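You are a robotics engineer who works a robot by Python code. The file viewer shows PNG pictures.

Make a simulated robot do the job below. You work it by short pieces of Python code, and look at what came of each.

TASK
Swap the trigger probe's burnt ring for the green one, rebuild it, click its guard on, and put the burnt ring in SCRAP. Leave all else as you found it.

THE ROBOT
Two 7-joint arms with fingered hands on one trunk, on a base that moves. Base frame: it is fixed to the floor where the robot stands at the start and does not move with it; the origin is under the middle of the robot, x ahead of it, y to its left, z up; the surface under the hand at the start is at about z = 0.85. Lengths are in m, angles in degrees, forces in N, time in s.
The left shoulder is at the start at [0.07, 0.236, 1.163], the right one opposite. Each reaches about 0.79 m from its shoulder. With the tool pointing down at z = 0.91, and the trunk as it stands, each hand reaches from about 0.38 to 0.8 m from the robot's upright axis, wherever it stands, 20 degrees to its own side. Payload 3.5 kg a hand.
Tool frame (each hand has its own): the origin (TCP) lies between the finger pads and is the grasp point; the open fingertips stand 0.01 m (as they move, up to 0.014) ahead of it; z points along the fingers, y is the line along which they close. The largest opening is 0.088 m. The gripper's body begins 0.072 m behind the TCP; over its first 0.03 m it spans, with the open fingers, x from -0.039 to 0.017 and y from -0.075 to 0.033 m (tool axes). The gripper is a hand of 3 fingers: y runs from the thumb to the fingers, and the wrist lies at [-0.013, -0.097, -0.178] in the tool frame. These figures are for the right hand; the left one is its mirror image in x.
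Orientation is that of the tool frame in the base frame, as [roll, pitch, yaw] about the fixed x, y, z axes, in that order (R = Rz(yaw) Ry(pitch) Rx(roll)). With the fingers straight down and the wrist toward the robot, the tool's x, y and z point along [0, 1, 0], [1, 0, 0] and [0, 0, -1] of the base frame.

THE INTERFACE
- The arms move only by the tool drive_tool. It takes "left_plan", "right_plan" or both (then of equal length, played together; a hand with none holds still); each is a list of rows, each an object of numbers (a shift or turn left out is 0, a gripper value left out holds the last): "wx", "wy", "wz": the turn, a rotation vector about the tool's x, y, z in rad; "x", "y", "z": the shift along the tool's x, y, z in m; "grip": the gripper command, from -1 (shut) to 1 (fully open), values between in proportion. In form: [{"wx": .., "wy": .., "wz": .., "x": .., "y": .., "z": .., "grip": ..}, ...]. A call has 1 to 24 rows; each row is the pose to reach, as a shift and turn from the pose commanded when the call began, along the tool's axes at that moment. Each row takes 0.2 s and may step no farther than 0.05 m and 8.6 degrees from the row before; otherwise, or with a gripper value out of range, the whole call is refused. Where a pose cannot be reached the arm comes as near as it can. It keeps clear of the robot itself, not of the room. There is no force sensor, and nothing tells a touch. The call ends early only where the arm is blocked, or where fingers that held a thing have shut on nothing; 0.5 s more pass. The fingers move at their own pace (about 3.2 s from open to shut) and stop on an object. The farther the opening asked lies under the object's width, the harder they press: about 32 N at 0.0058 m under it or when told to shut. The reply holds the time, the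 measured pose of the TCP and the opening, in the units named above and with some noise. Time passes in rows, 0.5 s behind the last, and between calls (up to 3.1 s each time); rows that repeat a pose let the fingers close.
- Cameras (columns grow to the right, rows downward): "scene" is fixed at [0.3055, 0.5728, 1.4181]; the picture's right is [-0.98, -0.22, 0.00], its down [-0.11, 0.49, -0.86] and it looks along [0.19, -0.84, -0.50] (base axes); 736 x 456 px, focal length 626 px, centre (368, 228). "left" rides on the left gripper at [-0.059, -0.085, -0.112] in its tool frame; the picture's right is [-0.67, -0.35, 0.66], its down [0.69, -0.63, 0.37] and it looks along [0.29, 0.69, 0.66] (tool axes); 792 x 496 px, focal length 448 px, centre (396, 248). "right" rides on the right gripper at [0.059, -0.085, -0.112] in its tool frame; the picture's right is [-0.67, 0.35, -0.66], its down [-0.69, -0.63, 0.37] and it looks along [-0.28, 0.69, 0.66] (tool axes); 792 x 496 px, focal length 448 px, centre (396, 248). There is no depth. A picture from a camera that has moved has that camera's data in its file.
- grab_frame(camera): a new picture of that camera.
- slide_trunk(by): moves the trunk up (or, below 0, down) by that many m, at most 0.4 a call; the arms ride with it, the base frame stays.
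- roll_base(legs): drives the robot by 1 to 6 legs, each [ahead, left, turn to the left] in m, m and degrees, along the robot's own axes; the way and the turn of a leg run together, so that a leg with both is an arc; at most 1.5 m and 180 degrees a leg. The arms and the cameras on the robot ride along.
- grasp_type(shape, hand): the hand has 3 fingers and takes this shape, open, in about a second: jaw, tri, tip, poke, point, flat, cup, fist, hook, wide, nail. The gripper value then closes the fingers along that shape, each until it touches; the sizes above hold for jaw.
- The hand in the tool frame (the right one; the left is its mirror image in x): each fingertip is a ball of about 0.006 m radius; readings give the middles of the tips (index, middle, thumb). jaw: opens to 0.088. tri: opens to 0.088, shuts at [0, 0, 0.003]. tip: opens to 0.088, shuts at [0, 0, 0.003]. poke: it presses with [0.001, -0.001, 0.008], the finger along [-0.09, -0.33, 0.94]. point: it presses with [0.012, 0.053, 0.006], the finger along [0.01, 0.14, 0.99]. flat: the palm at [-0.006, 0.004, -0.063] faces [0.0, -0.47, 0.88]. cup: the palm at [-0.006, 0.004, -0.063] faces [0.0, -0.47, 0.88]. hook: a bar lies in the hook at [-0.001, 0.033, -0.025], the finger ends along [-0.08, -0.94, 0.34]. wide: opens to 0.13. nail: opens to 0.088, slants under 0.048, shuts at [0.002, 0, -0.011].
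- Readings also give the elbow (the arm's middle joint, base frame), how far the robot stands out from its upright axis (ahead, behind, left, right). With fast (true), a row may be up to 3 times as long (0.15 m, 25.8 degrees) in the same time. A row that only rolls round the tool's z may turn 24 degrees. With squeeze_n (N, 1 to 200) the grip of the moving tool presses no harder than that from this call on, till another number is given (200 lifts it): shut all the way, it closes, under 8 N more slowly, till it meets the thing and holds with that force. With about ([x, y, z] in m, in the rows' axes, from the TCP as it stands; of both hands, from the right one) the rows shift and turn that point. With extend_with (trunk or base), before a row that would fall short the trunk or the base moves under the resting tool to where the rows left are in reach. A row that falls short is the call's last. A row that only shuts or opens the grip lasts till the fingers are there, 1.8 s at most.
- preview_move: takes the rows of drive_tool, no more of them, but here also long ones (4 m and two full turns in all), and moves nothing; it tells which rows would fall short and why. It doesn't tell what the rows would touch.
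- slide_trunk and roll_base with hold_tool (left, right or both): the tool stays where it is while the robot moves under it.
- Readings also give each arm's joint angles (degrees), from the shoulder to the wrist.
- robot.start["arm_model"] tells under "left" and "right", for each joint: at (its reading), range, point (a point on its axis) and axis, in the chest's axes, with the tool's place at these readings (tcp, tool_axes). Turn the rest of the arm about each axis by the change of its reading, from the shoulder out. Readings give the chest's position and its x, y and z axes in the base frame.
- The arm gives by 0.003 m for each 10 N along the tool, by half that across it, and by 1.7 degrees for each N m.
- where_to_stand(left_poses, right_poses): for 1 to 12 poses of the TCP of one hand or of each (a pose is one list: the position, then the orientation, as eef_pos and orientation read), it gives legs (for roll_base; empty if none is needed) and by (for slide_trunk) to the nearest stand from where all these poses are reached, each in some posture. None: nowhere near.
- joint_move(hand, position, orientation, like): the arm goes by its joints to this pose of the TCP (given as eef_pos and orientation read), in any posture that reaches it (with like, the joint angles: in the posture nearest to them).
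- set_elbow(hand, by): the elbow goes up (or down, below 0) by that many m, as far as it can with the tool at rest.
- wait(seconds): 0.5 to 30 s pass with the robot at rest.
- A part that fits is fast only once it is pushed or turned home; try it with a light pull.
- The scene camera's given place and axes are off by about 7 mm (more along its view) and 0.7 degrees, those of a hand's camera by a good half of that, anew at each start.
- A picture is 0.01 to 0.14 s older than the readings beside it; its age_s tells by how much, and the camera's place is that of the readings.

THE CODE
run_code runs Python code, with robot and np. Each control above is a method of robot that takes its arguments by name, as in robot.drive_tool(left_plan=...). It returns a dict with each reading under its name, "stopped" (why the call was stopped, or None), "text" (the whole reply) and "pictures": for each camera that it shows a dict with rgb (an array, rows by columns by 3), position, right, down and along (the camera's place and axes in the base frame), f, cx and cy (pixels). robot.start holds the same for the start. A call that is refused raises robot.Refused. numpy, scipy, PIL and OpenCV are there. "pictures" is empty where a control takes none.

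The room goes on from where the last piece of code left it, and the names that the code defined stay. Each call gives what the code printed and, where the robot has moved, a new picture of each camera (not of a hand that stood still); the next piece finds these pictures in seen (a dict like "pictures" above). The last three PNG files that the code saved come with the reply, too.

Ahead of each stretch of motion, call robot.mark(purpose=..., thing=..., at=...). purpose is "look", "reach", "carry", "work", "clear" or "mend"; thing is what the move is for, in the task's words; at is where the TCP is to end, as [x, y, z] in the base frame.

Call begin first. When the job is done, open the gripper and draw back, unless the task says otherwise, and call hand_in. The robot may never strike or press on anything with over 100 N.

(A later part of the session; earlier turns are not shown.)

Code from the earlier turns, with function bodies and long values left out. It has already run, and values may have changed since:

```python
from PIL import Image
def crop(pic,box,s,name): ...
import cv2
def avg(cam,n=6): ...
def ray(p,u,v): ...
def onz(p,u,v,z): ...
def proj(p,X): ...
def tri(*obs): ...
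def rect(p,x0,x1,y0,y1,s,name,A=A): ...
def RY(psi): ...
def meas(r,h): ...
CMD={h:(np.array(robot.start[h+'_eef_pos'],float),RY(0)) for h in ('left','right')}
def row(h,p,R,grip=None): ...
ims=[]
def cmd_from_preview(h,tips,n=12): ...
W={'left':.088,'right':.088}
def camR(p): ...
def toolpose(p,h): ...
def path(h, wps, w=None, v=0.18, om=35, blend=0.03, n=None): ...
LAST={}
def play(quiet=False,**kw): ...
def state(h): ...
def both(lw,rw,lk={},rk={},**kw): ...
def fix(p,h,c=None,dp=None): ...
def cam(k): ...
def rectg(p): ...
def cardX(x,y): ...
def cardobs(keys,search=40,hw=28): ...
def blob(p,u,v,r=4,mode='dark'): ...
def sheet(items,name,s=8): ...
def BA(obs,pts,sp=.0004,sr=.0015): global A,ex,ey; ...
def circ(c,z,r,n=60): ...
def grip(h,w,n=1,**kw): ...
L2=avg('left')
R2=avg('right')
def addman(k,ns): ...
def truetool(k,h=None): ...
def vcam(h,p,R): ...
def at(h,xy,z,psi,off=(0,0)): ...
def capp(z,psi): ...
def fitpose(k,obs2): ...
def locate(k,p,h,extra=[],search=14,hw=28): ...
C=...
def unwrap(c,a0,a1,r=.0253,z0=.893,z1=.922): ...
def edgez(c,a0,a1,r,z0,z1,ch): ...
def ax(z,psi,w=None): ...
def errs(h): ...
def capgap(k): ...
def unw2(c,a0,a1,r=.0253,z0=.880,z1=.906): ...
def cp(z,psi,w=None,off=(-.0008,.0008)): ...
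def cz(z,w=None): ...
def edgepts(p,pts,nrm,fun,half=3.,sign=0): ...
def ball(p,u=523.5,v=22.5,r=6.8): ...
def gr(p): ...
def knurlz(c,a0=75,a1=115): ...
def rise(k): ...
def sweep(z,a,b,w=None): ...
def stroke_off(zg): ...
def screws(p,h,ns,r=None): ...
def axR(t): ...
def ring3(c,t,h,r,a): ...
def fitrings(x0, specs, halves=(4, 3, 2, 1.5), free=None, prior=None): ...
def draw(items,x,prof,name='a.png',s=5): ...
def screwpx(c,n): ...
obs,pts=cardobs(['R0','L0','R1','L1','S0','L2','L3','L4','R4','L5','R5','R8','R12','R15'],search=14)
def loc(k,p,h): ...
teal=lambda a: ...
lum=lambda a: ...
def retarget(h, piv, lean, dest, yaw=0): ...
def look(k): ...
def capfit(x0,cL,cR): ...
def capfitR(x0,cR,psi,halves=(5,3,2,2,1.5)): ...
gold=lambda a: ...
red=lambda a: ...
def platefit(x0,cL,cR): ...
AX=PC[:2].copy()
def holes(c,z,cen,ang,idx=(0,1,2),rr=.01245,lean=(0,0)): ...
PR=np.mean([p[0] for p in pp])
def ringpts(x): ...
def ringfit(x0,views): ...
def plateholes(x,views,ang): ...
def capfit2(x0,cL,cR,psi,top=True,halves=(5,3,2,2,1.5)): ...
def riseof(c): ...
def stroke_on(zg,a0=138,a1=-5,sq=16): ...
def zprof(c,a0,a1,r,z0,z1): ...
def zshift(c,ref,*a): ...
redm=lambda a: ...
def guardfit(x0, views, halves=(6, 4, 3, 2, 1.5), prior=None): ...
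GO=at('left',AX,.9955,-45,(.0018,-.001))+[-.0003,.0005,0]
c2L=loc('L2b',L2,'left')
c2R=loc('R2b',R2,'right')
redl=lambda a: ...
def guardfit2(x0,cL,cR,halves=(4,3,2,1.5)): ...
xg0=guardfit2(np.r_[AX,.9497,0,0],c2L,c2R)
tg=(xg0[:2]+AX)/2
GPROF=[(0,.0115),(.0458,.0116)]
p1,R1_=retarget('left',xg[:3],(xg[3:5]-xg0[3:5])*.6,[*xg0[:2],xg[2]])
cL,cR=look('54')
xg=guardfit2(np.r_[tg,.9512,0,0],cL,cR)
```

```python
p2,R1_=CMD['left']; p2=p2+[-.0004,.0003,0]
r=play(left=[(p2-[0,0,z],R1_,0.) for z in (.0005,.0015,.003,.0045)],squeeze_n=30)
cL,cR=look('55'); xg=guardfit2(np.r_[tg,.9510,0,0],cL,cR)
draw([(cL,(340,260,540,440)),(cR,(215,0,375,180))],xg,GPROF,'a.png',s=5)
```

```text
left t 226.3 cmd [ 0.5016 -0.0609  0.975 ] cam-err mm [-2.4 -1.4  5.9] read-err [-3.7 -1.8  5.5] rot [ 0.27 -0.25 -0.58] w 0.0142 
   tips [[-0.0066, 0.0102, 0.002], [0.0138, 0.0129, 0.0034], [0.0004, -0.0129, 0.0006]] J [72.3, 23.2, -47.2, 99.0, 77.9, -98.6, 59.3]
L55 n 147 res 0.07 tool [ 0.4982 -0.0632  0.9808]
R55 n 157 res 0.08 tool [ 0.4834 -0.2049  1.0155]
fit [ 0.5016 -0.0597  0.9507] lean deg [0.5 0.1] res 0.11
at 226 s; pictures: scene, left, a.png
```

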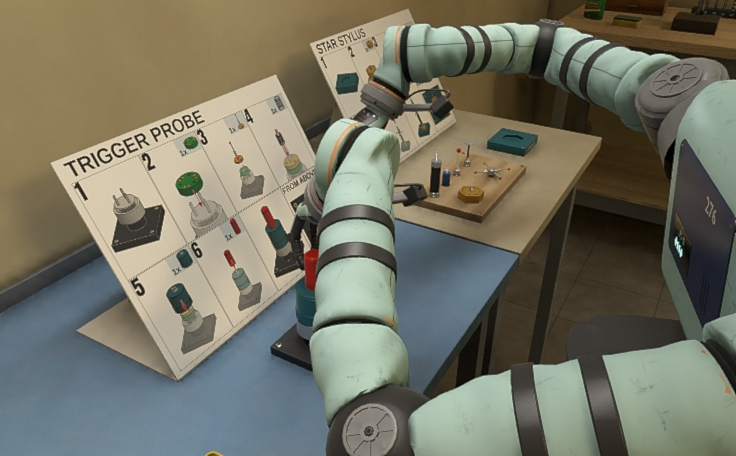

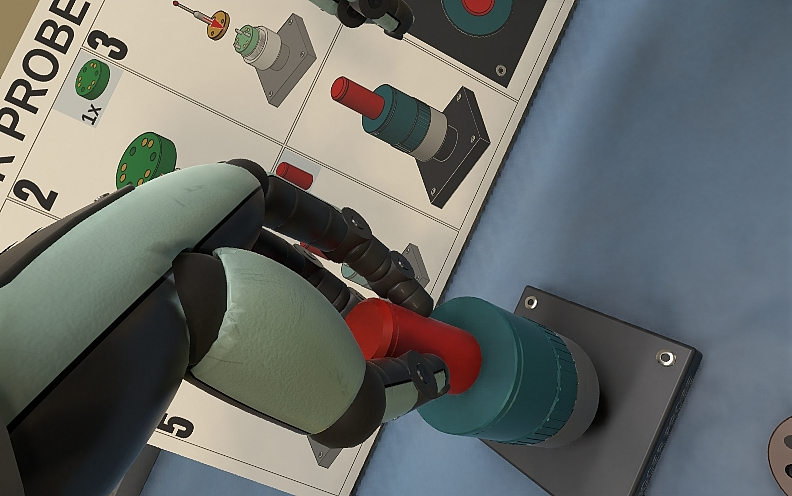

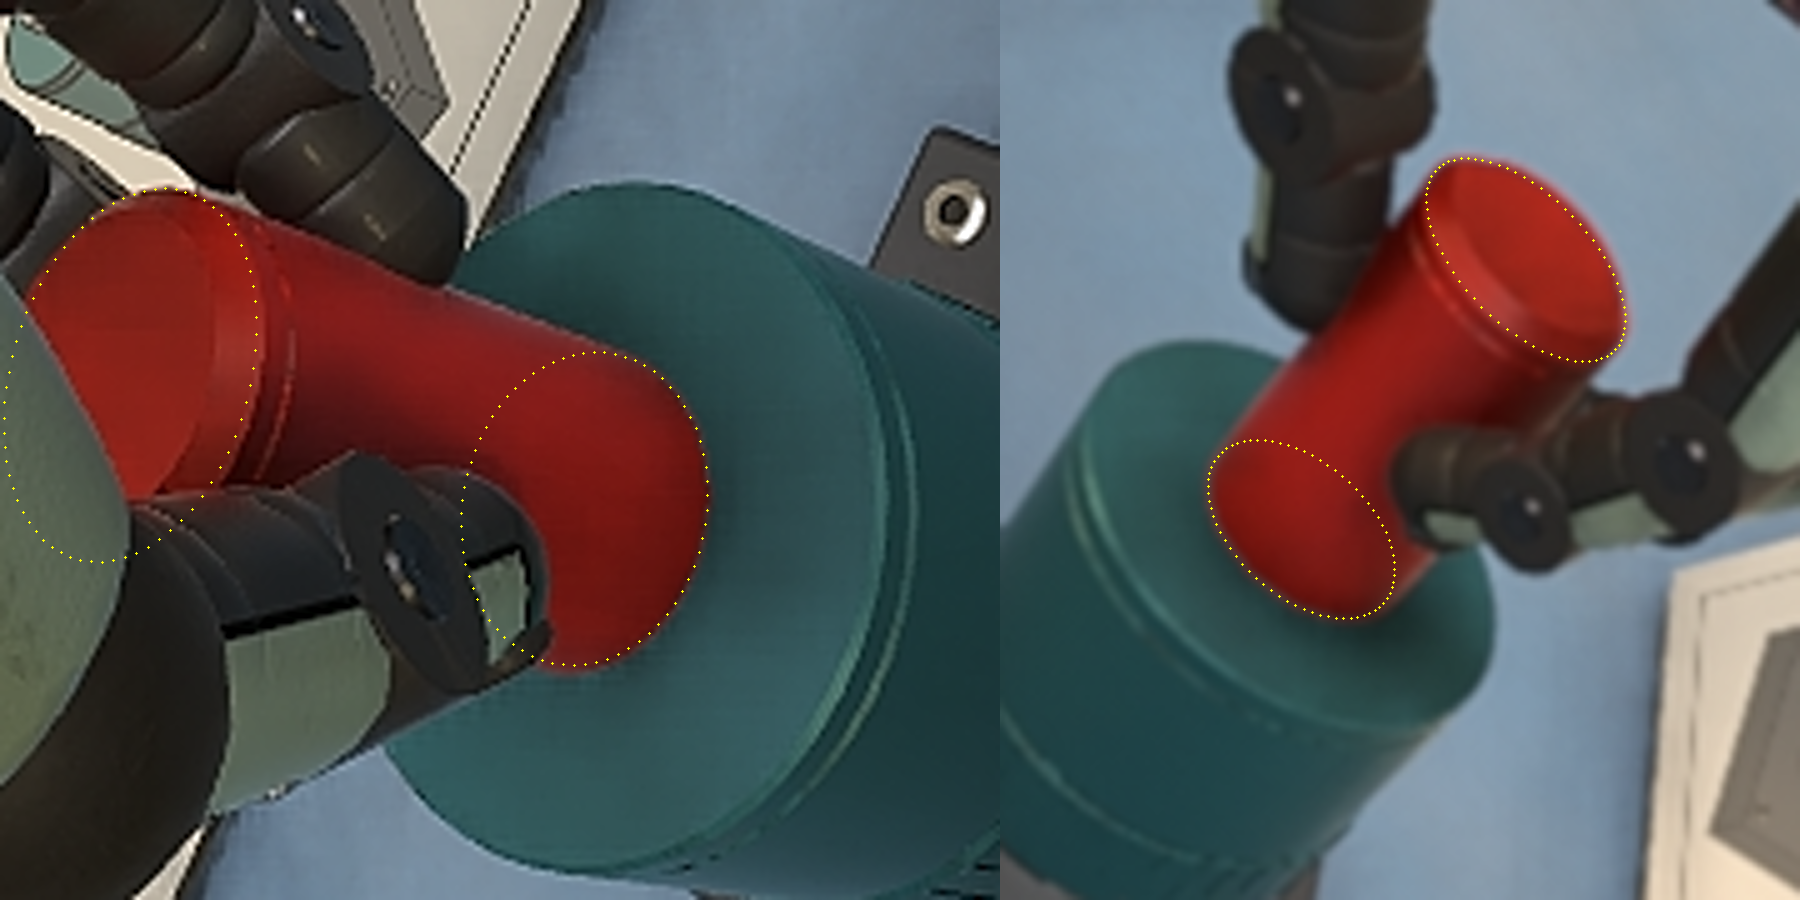

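```python
q=np.array([.4988,-.0625,0])
robot.mark(purpose='work',thing='guard',at=[.4988,-.0625,.983])
r=play(left=[(q+[.001,.0006,.978],R1_,0.),(q+[0,0,.981],R1_,0.),(q+[0,0,.9822],R1_,0.),(q+[0,0,.983],R1_,0.)],squeeze_n=15)
cL,cR=look('56'); xg=guardfit2(np.r_[tg,.9510,0,0],cL,cR)
draw([(cL,(340,260,540,440)),(cR,(215,0,375,180))],xg,GPROF,'a.png',s=5)
```

```text
left t 227.5 cmd [ 0.4988 -0.0625  0.983 ] cam-err mm [ 2.  -0.7 -0.9] read-err [ 1.9 -1.1 -0.5] rot [ 0.26 -0.08 -0.31] w 0.0169 
   tips [[-0.0051, 0.013, 0.0035], [0.0088, 0.0147, 0.0045], [-0.0011, -0.016, 0.0018]] J [72.8, 23.3, -47.3, 99.3, 78.5, -99.5, 60.4]
L56 n 147 res 0.08 tool [ 0.5003 -0.0634  0.9823]
R56 n 162 res 0.08 tool [ 0.4854 -0.205   1.015 ]
fit [ 0.5015 -0.0596  0.9508] lean deg [ 0.2 -0.2] res 0.11
at 227 s; pictures: scene, a.png
```

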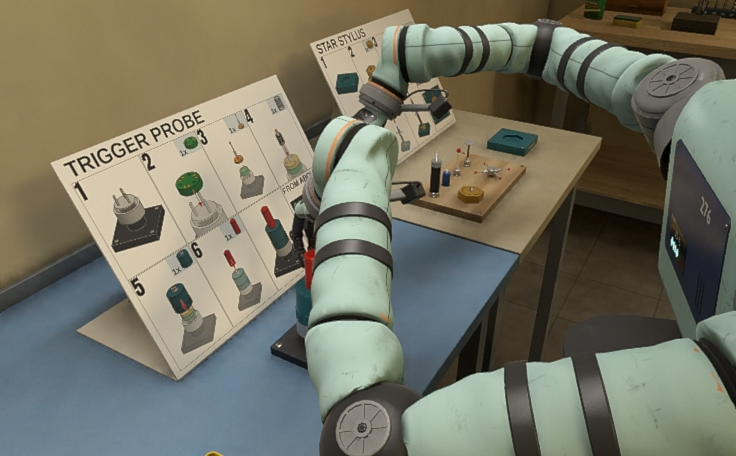

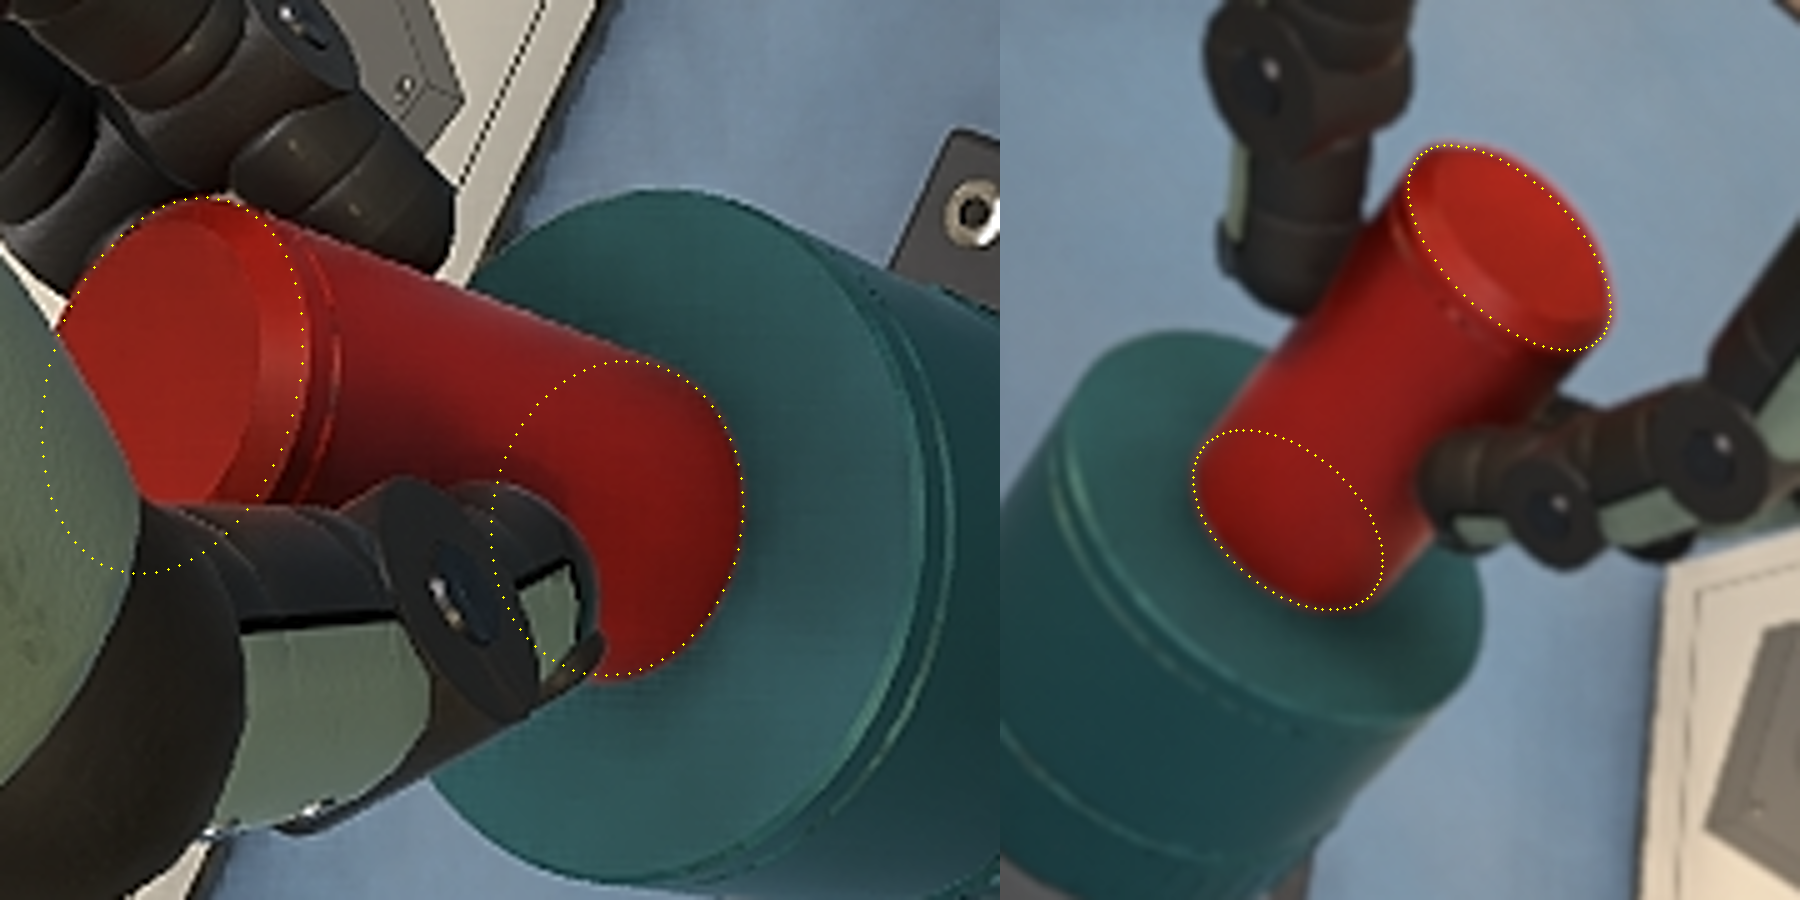

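```python
q=np.array([.5006,-.0630,0])
r=play(left=[(q+[0,0,.9838],R1_,None),(q+[0,0,.9846],R1_,None)])
cL,cR=look('57'); xg=guardfit2(np.r_[tg,.9510,0,0],cL,cR)
draw([(cL,(340,260,540,440)),(cR,(215,0,375,180))],xg,GPROF,'a.png',s=5)
# burnt ring and bin
brown=lambda a:(a[...,0]-a[...,2])/(a.sum(2)+30)
xb=fitrings([.403,-.051,.8596,0,0],[(cR,0,.0187,np.r_[10:170:4],brown,-1),(C['R45'],0,.0187,np.r_[60:210:4],brown,-1),(C['R41'],0,.0187,np.r_[-20:130:4],brown,-1)],halves=(6,4,3,2),prior=[1,1,.0003,.001,.001])
c0=cam('L0');c9=C['R29']
for a,b in (((500,267),(570,110)),((541,394),(532,125))): print(tri((c0,*a),(c9,*b)))
sheet([(c0,(380,255,570,440),[]),(c9,(440,0,600,140),[])],'b.png',5)
```

```text
left t 228.4 cmd [ 0.5006 -0.063   0.9846] cam-err mm [ 0.4 -1.  -1.8] read-err [-0.1 -0.1 -1.1] rot [ 0.27 -0.03 -0.35] w 0.0171 
   tips [[-0.0051, 0.013, 0.0035], [0.0099, 0.0139, 0.004], [-0.0011, -0.016, 0.0018]] J [73.0, 23.2, -47.3, 99.0, 78.6, -99.4, 60.2]
L57 n 150 res 0.08 tool [ 0.5004 -0.0639  0.9829]
R57 n 158 res 0.08 tool [ 0.485  -0.2049  1.0151]
fit [ 0.5016 -0.0596  0.9506] lean deg [ 0.3 -0.2] res 0.15
fit [ 0.4042 -0.0515  0.8585] lean deg [ 0. -0.] res 0.15
(array([0.5552, 0.1564, 0.8801]), [0.0007424464500949004, 0.0007424464500948644])
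(array([0.5031, 0.1671, 0.856 ]), [0.04032542306030022, 0.04032542306030012])
at 228 s; pictures: scene, a.png, b.png
```

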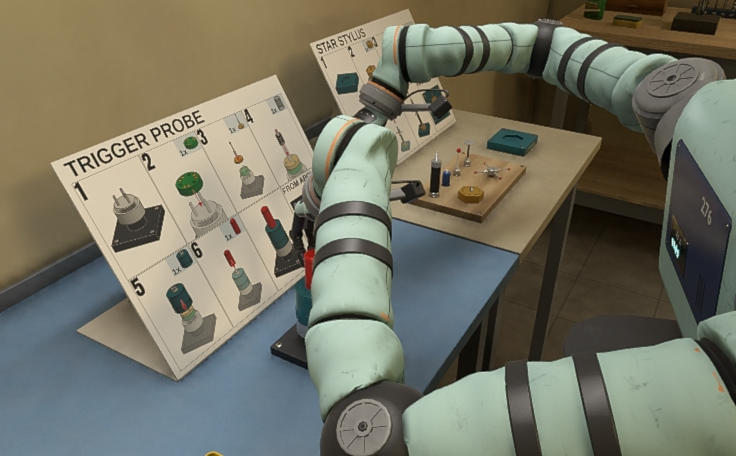

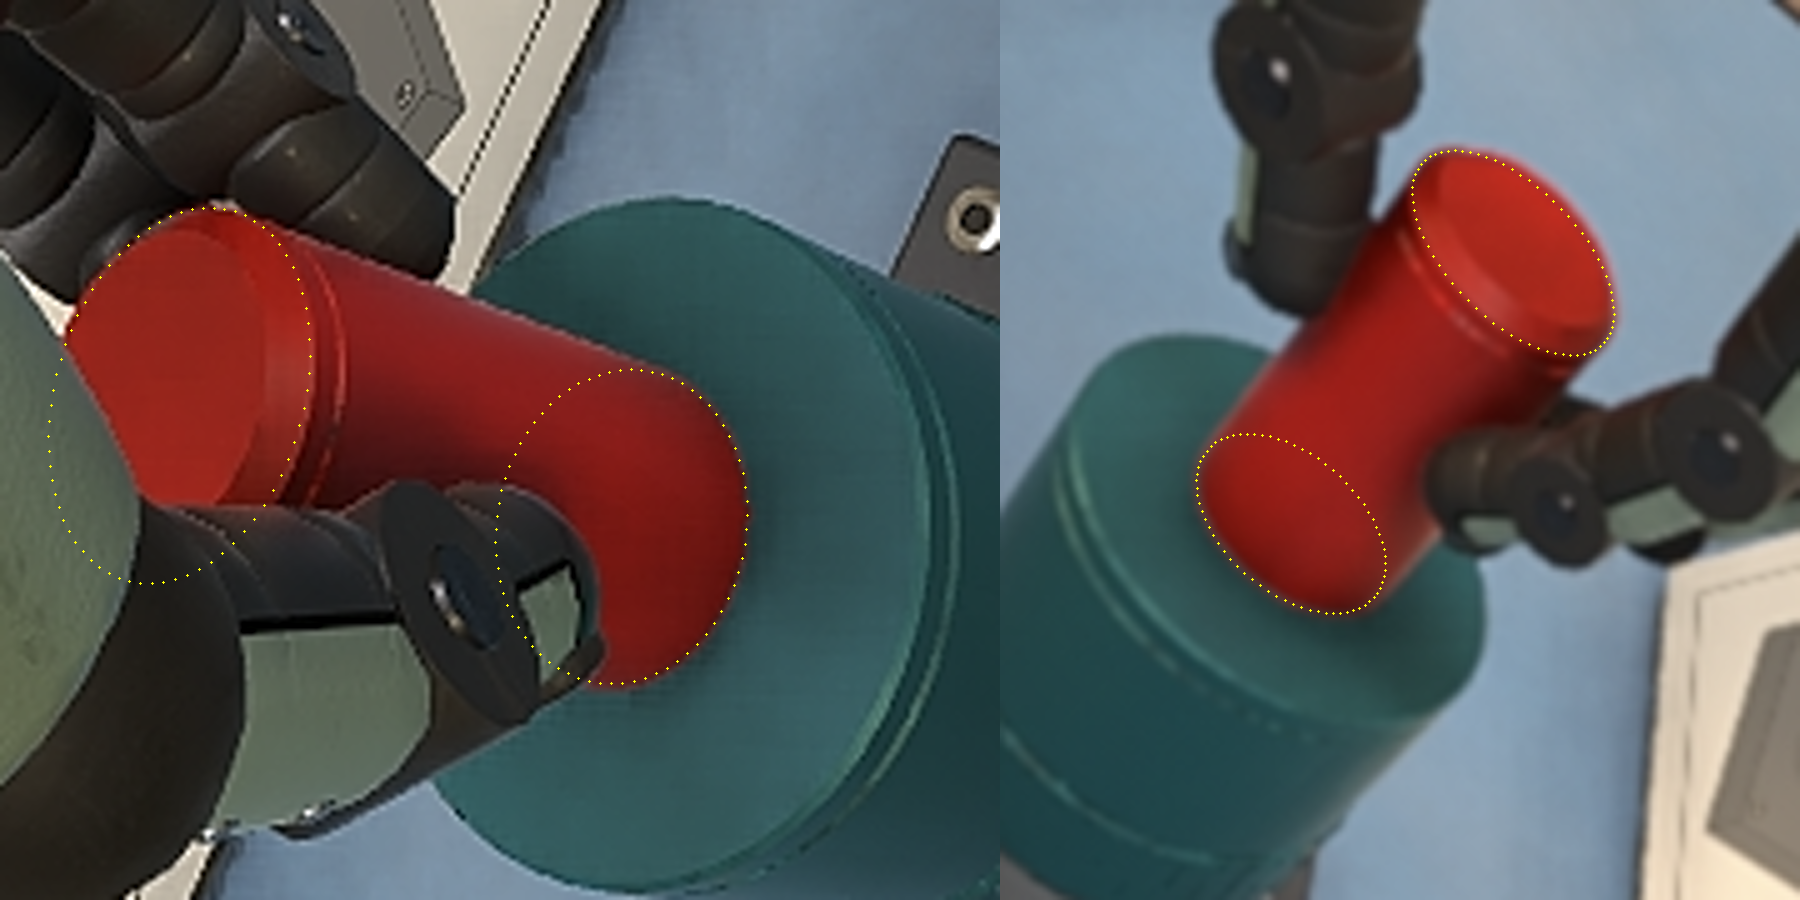

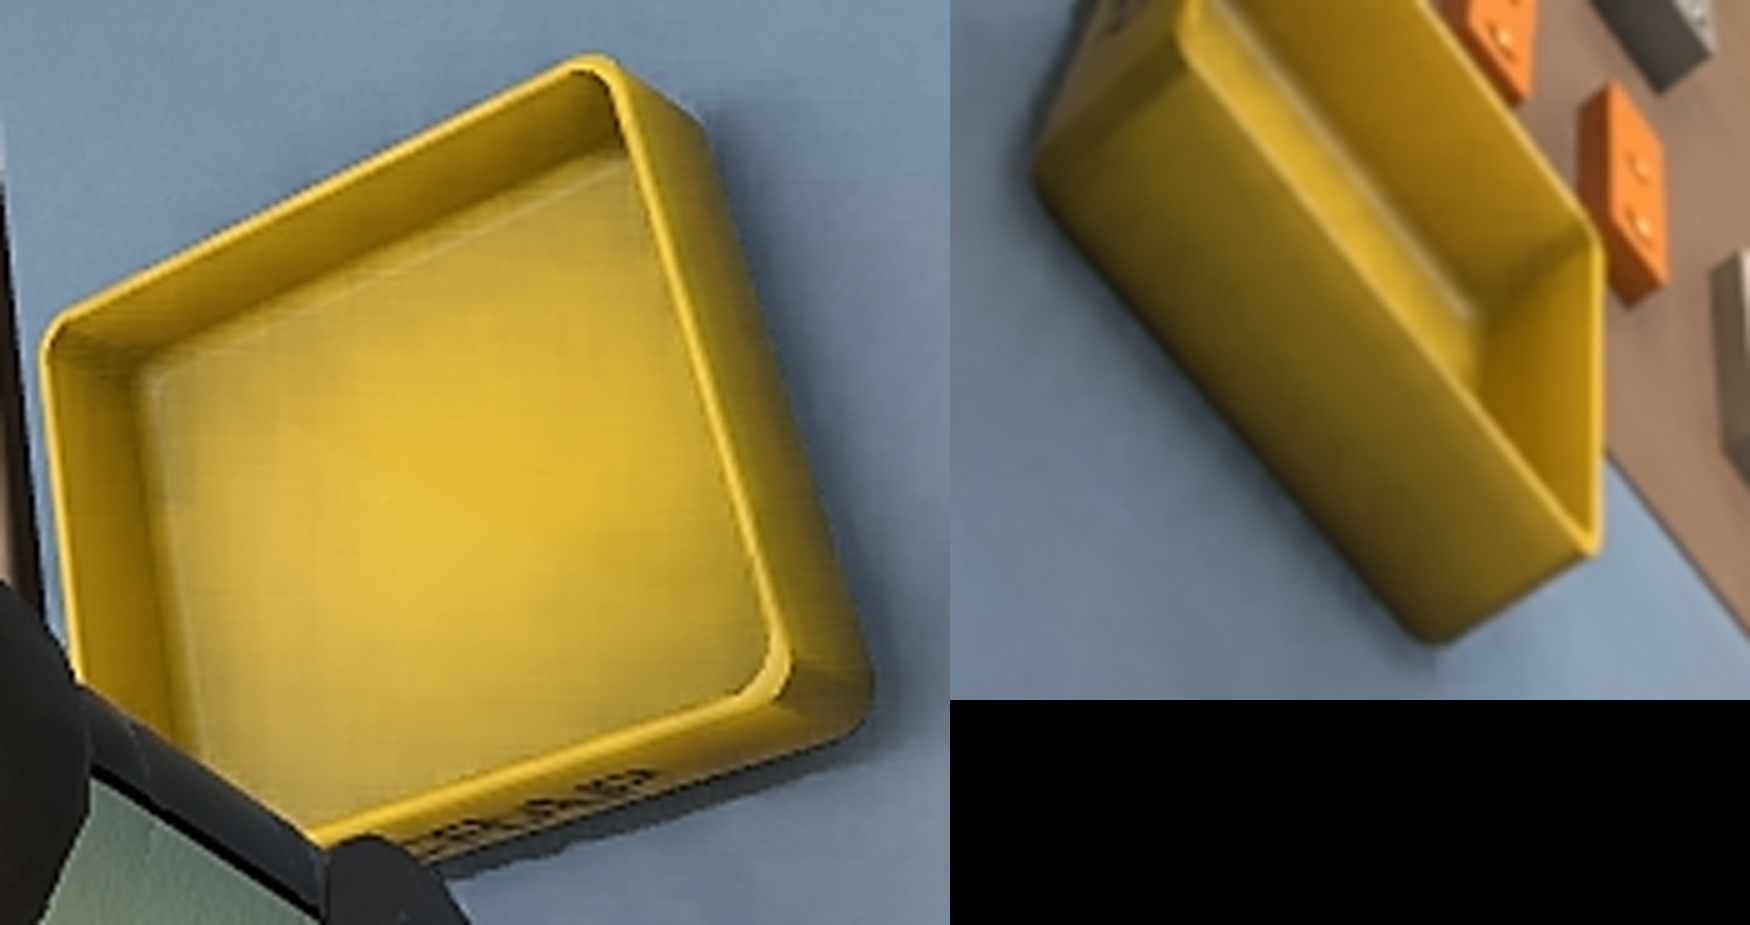

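```python
c=C['L27'];tp,tR=C['R27']['tool']
for n,uv,xx in (('PIP',(1040,483),.0135),('DIP',(1153,546),.0125),('thumbIP',(1573,158),.011)):
    o,d=ray(c,470+(uv[0]-960)/4,uv[1]/4); o=tR.T@(o-tp);d=tR.T@d; print(n,(o+d*(xx-o[0])/d[0])*1e3)
# inner rim lines
Lns=[((120,287),(540,88)),((640,160),(765,600)),((54,400),(78,660)),((340,822),(720,697))]
P_=[[onz(c0,380+u/5,255+v/5,.880)[:2] for u,v in l] for l in Lns]
eu=np.array([np.cos(np.radians(-18.5)),np.sin(np.radians(-18.5))]);ev=np.array([-eu[1],eu[0]])
for l in P_: print([np.round([p@eu,p@ev],4) for p in l])
uu=[np.mean([p@eu for p in P_[i]]) for i in (3,0)];vv=[np.mean([p@ev for p in P_[i]]) for i in (1,2)]
BIN=eu*np.mean(uu)+ev*np.mean(vv);print(BIN,np.diff(uu),np.diff(vv))
s=np.arange(vv[1]+.01,vv[0]-.01,-.00015);z=np.arange(.885,.845,-.00015)
out=[]
for cc in (c0,c9):
    X=np.concatenate([np.broadcast_to((eu*(uu[0]-.003))[None,None]+s[None,:,None]*ev,(len(z),len(s),2)),np.broadcast_to(z[:,None,None],(len(z),len(s),1))],-1)
    uv=proj(cc,X).astype(np.float32)-.5; out.append(cv2.remap(cc['rgb'],uv[...,0],uv[...,1],cv2.INTER_CUBIC))
Image.fromarray(np.vstack(out)).save('a.png')
BP2=at('left',[.404,-.0514],.8618,-70,(.0016,0))
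print(robot.preview_move(left_plan=[row('left',[.49,-.06,1.03],RY(-50)),row('left',BP2+[0,0,.15],RY(-70)),row('left',BP2,RY(-70)),row('left',[.41,.05,.94],RY(-70)),row('left',[*BIN,.93],RY(-70)),row('left',[*BIN,.865],RY(-70))])['text'][:200])
```

```text
PIP [ 13.5     32.1028 -27.2521]
DIP [12.5    27.4971 -6.9374]
thumbIP [ 11.     -30.5349 -16.5755]
[array([0.478 , 0.4203]), array([0.4764, 0.3353])]
[array([0.4578, 0.323 ]), array([0.392 , 0.3235])]
[array([0.4635, 0.4377]), array([0.4184, 0.4388])]
[array([0.3819, 0.3941]), array([0.3822, 0.3331])]
[0.5282 0.2248] [0.0951] [0.115]
every row is in reach
left fingertips at the last pose, as now bent (base frame): [[0.528, 0.212, 0.862], [0.543, 0.215, 0.861], [0.522, 0.24, 0.863]]
at 228 s; pictures: scene, a.png
```

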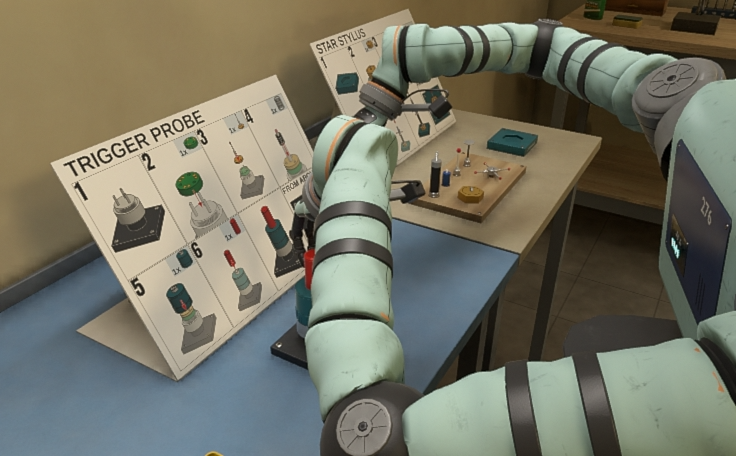

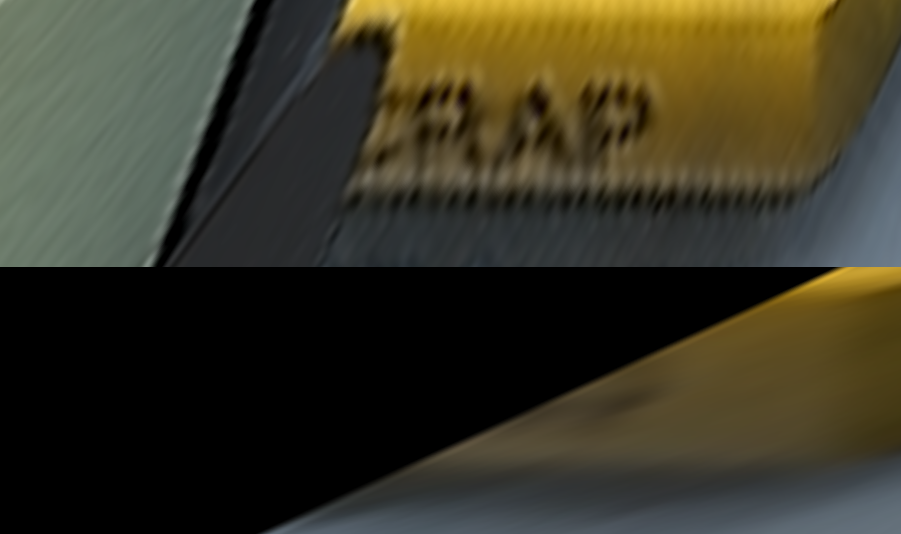

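View /workdir/runs/start0/a.png

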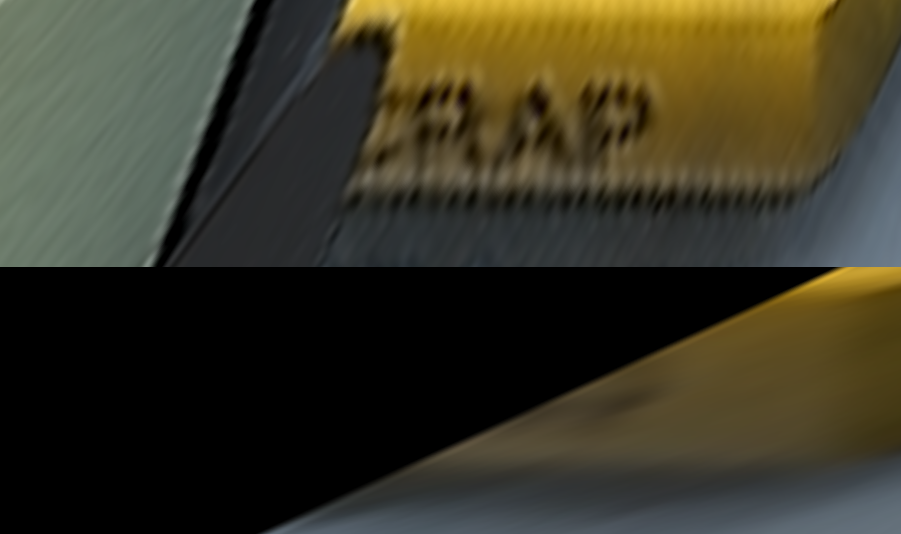

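```python
import inspect
print(CMD['left'][0], W, BP2, BIN)
print(np.round(CMD['left'][1],3))
cL,cR=look('58')
```

```text
[ 0.5006 -0.063   0.9846] {'left': 0.0, 'right': 0.066} [ 0.4025 -0.0519  0.8618] [0.5282 0.2248]
[[ 0.706  0.707  0.037]
 [ 0.707 -0.707  0.026]
 [ 0.045  0.007 -0.999]]
L58 n 150 res 0.08 tool [ 0.5004 -0.0639  0.9829]
R58 n 157 res 0.08 tool [ 0.485  -0.2049  1.0151]
at 228 s; pictures: none, as the robot has not moved
```

```python
p0,R0=CMD['left']
robot.mark(purpose='clear',thing='guard',at=[0.5004,-0.0635,1.028])
pe=np.array([0.5004,-0.0635,0.9832])
W['left']=0.054
rows=[(pe,R0,0.0),(pe,R0,0.054),(pe,R0,0.054)]
for z in (0.988,0.998,1.011,1.022,1.028):
    rows.append((np.array([0.5004,-0.0635,z]),R0,0.054))
r=play(left=rows)
```

```text
left t 231.5 cmd [ 0.5004 -0.0635  1.028 ] cam-err mm [ 1.3  0.4 -0.1] read-err [ 0.9  0.1 -0.4] rot [ 0.42 -0.08 -0.17] w 0.0525 
   tips [[-0.0047, 0.0317, 0.0037], [0.0096, 0.0332, 0.004], [-0.0001, -0.0348, 0.0018]] J [77.8, 23.6, -44.6, 98.5, 84.9, -104.3, 62.7]
at 232 s; pictures: scene, left
```

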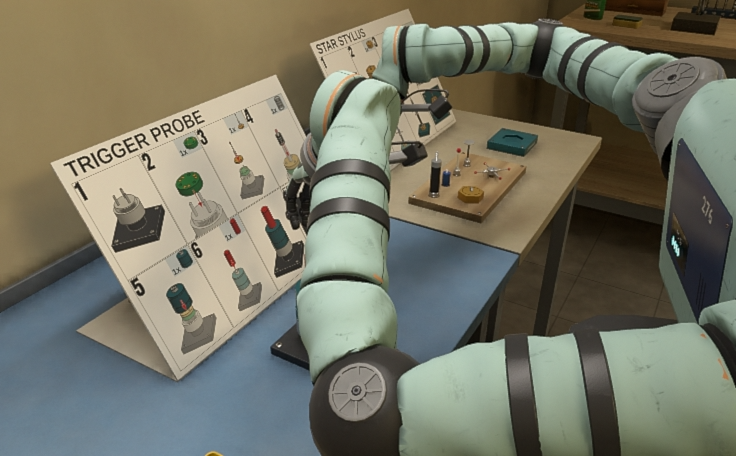

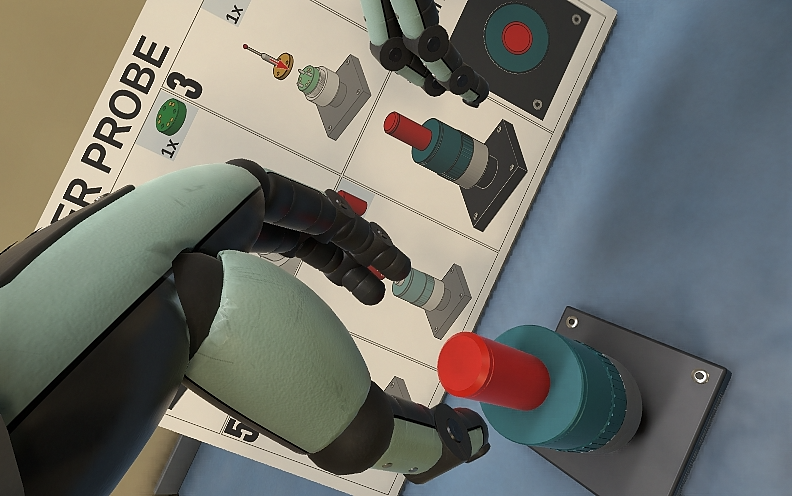

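```python
cL,cR=look('59')
try:
    print(guardfit2(xg0,cL,cR))
except Exception as e: print('gf',e)
from PIL import Image, ImageDraw
im=Image.fromarray(np.clip(cR['rgb'],0,255).astype(np.uint8)).resize((1584,992),Image.LANCZOS)
d=ImageDraw.Draw(im)
for a in np.linspace(0,2*np.pi,24):
    u=proj(cR,np.array([.404+.01875*np.cos(a),-.0514+.01875*np.sin(a),.8596])); u=np.array(u).ravel()*2+.5
    d.ellipse([u[0]-1.5,u[1]-1.5,u[0]+1.5,u[1]+1.5],fill=(255,255,0))
im.save('chk.png')
rows=path('left',[([.45,-.056,1.02],-56),(BP2+[0,0,.10],-70),(BP2+[0,0,.035],-70)],w=.054,blend=.04)
for p,R,w in rows: print(np.round(p,3))
print(robot.preview_move(left_plan=[row('left',p,R) for p,R,w in rows])['text'][:600])
```

```text
L59 n 168 res 0.06 tool [ 0.5008 -0.0635  1.0276]
R59 n 159 res 0.08 tool [ 0.485  -0.2049  1.0149]
fit [ 0.5015 -0.0597  0.9508] lean deg [ 0.3 -0. ] res 0.15
[ 0.5015 -0.0597  0.9508  0.0055 -0.0002]
[ 0.491 -0.062  1.026]
[ 0.471 -0.059  1.023]
[ 0.447 -0.056  1.011]
[ 0.424 -0.054  0.988]
[ 0.408 -0.052  0.961]
[ 0.403 -0.052  0.932]
[ 0.402 -0.052  0.908]
[ 0.402 -0.052  0.897]
every row is in reach
left fingertips at the last pose, as now bent (base frame): [[0.409, -0.084, 0.893], [0.422, -0.08, 0.892], [0.391, -0.02, 0.894]]
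at 232 s; pictures: scene, chk.png
```

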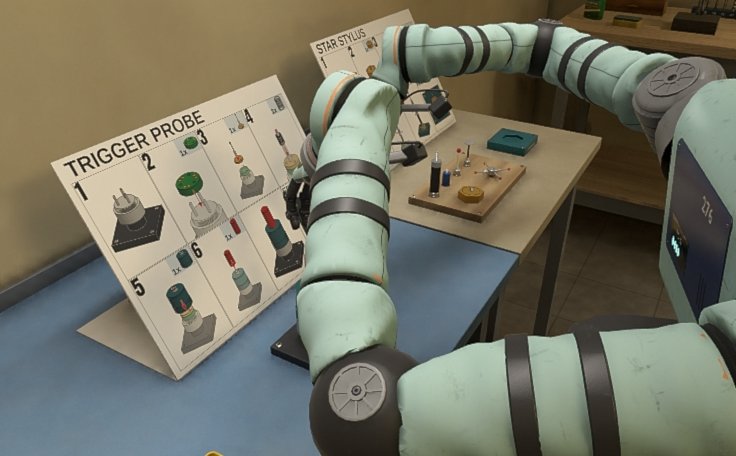

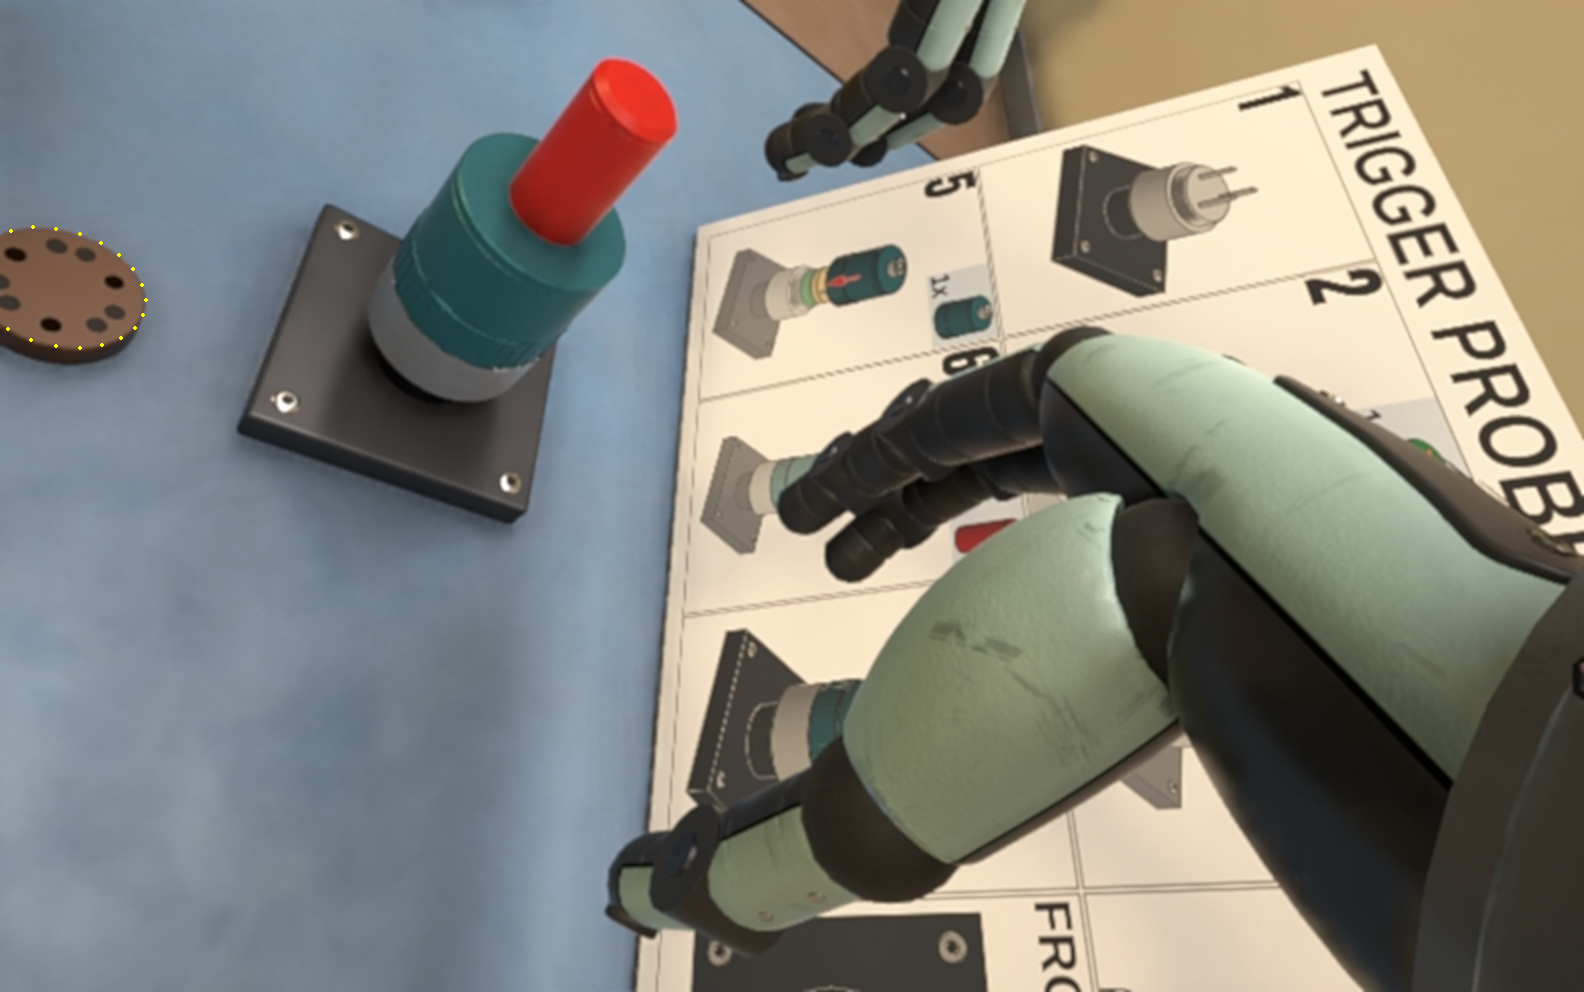

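```python
robot.mark(purpose='reach',thing='burnt ring',at=[float(v) for v in BP2])
rows=path('left',[([.445,-.056,1.025],-56),(BP2+[0,0,.10],-70),(BP2+[0,0,.0005],-70)],w=.054,blend=.04,v=.14)
r=play(left=rows)
cL,cR=look('60')
Image.fromarray(np.clip(cR['rgb'],0,255).astype(np.uint8)).save('chk.png')
```

```text
left t 234.2 cmd [ 0.4025 -0.0519  0.8623] cam-err mm [-0.9 -0.4  5.5] read-err [-0.3  0.1  5.6] rot [-1.13 -0.37  0.06] w 0.0523 
   tips [[-0.0055, 0.0331, 0.0032], [0.0096, 0.0332, 0.004], [-0.0001, -0.0348, 0.0018]] J [49.4, 23.4, -48.2, 110.4, 73.8, -88.1, 29.9]
L60 n 21 res 0.24 tool [ 0.4019 -0.0522  0.8682]
R60 n 156 res 0.07 tool [ 0.4839 -0.2039  1.0156]
at 234 s; pictures: scene, left, chk.png
```

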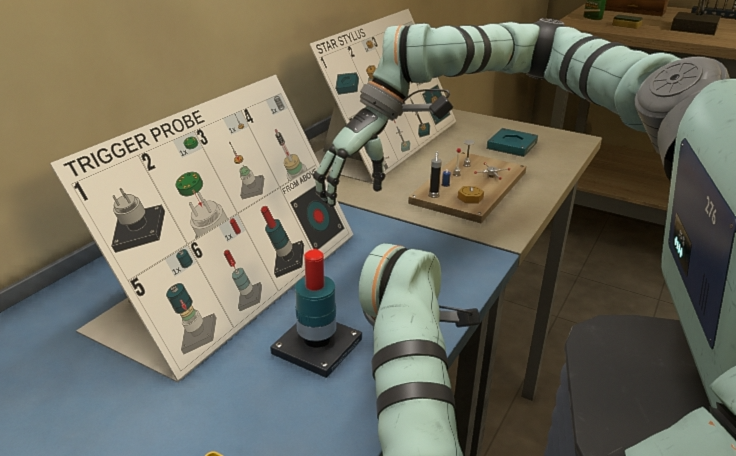

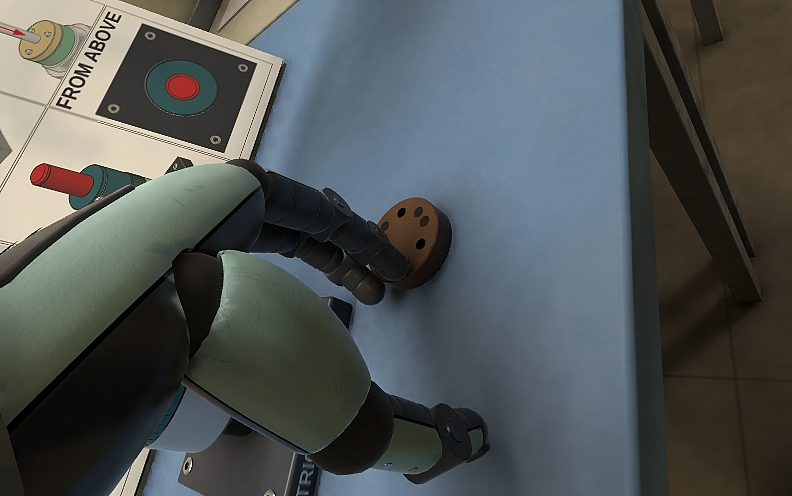

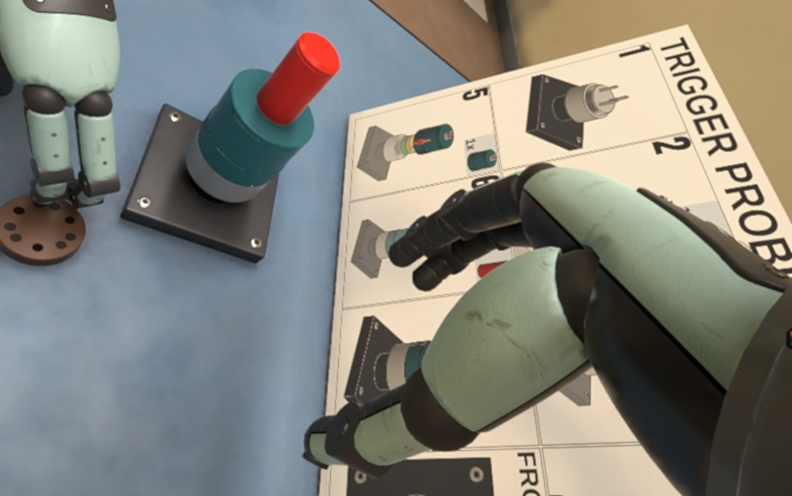

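```python
print(LAST['r']['text'])
robot.mark(purpose='mend',thing='burnt ring',at=[0.4025,-0.0519,0.888])
R=CMD['left'][1]
r=play(left=[(np.array([0.4025,-0.0519,z]),R,None) for z in (0.867,0.873,0.882,0.888)])
cL,cR=look('61')
Image.fromarray(np.clip(cR['rgb'],0,255).astype(np.uint8)).save('chk.png')
```

```text
clock: 234.2
left_eef_pos: [0.4022, -0.0518, 0.8679]
left_orientation: [178.9, 0.1, 20.1]
left_gripper_width: 0.0523
left_shape: jaw
left_fingertips: [[-0.0055, 0.0331, 0.0032], [0.0096, 0.0332, 0.004], [-0.0001, -0.0348, 0.0018]]
left_joint angles: [49.4, 23.4, -48.2, 110.4, 73.8, -88.1, 29.9]
left_elbow: [0.2833, 0.3012, 0.9543]
right_eef_pos: [0.4844, -0.2036, 1.0148]
right_orientation: [179.9, -0.1, 135.0]
right_gripper_width: 0.0669
right_shape: jaw
right_fingertips: [[0.0049, 0.0392, 0.0034], [-0.0097, 0.0394, 0.0041], [-0.0005, -0.0399, 0.0032]]
right_joint angles: [64.9, 77.5, -46.6, 116.3, 106.3, -69.8, 28.7]
right_elbow: [0.2303, -0.4925, 1.1634]
left joints allow a turn about the tool's z of: [260.0, -80.0]
trunk travel left (down, up): [-0.232, 0.223]
robot x, y, heading: [-0.0012, 0.0023, 0.4]
stands out: [0.539, 0.23, 0.368, 0.56]
chest position: [0.0107, 0.0005, 1.1547]
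chest axes: [[0.9912, 0.0001, -0.1324], [-0.0001, 1.0, 0.0001], [0.1324, -0.0001, 0.9912]]
left t 235.3 cmd [ 0.4025 -0.0519  0.888 ] cam-err mm [ 0.2  0.6 -2.2] read-err [ 0.2  1.7 -1.3] rot [-0.   -0.17  0.07] w 0.0528 
   tips [[-0.0055, 0.0331, 0.0032], [0.0096, 0.0332, 0.004], [-0.0001, -0.0348, 0.0018]] J [52.6, 24.0, -48.0, 111.7, 77.2, -91.5, 33.9]
L61 n 19 res 0.16 tool [ 0.4031 -0.0528  0.8865]
R61 n 163 res 0.07 tool [ 0.4849 -0.2048  1.0154]
at 235 s; pictures: scene, left, chk.png
```

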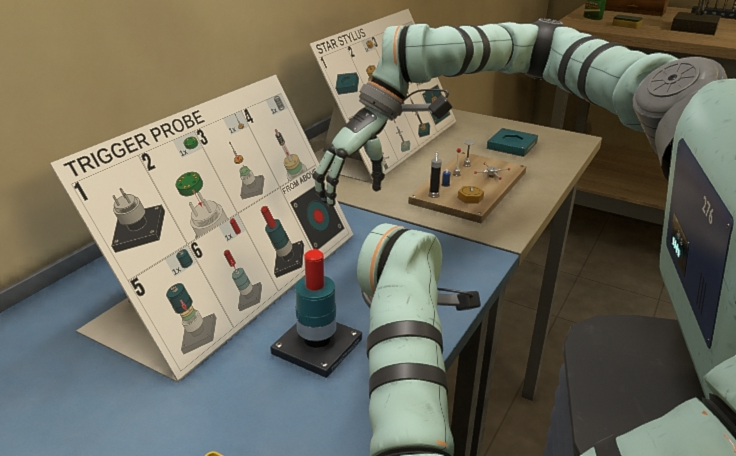

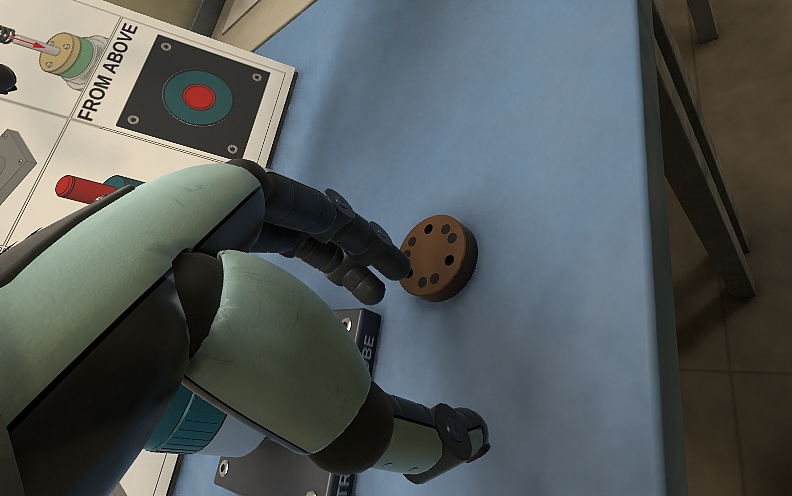

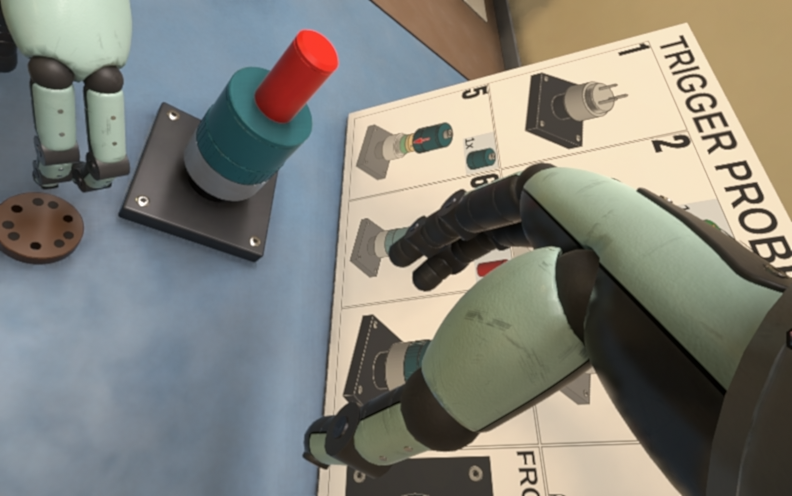

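```python
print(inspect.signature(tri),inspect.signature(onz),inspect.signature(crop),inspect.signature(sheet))
import scipy.ndimage as ndi
def dark(c,u,r=6):
    g=c['rgb'].astype(float).mean(2); x,y=int(u[0]),int(u[1])
    p=g[y-r:y+r+1,x-r:x+r+1]; th=(p.min()+np.percentile(p,80))/2
    m=np.clip(th-p,0,None); yy,xx=np.mgrid[y-r:y+r+1,x-r:x+r+1]
    return np.array([(xx*m).sum()/m.sum(),(yy*m).sum()/m.sum()])
hR=[dark(cR,u,7) for u in [(17,210),(67,220),(35,245)]]
hL=[dark(cL,u,7) for u in [(429,229),(449,260)]]
PR=np.array([onz(cR,u,.8596) for u in hR]); PL=np.array([onz(cL,u,.8596) for u in hL])
print(PR,PR.mean(0));print(PL)
c=PR.mean(0)
pts=[np.array([c[0]+.01875*np.cos(a),c[1]+.01875*np.sin(a),.8596]) for a in np.linspace(0,2*np.pi,24)]
ims=[]
for cam,box in ((cR,(0,150,160,310)),(cL,(360,180,520,340))):
    im=Image.fromarray(np.clip(cam['rgb'],0,255).astype(np.uint8)).crop(box).resize((640,640),Image.LANCZOS); d=ImageDraw.Draw(im)
    for p in pts:
        u=(np.array(proj(cam,p)).ravel()[:2]-box[:2]+.5)*4
        d.ellipse([u[0]-2,u[1]-2,u[0]+2,u[1]+2],fill=(255,255,0))
    ims.append(np.array(im))
Image.fromarray(np.hstack(ims)).save('chk.png')
```

```text
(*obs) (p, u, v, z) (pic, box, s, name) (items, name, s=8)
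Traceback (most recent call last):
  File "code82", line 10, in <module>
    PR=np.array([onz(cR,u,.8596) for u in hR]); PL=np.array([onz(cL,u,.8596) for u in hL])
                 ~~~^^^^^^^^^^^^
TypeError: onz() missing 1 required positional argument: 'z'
at 235 s; pictures: none, as the robot has not moved
```

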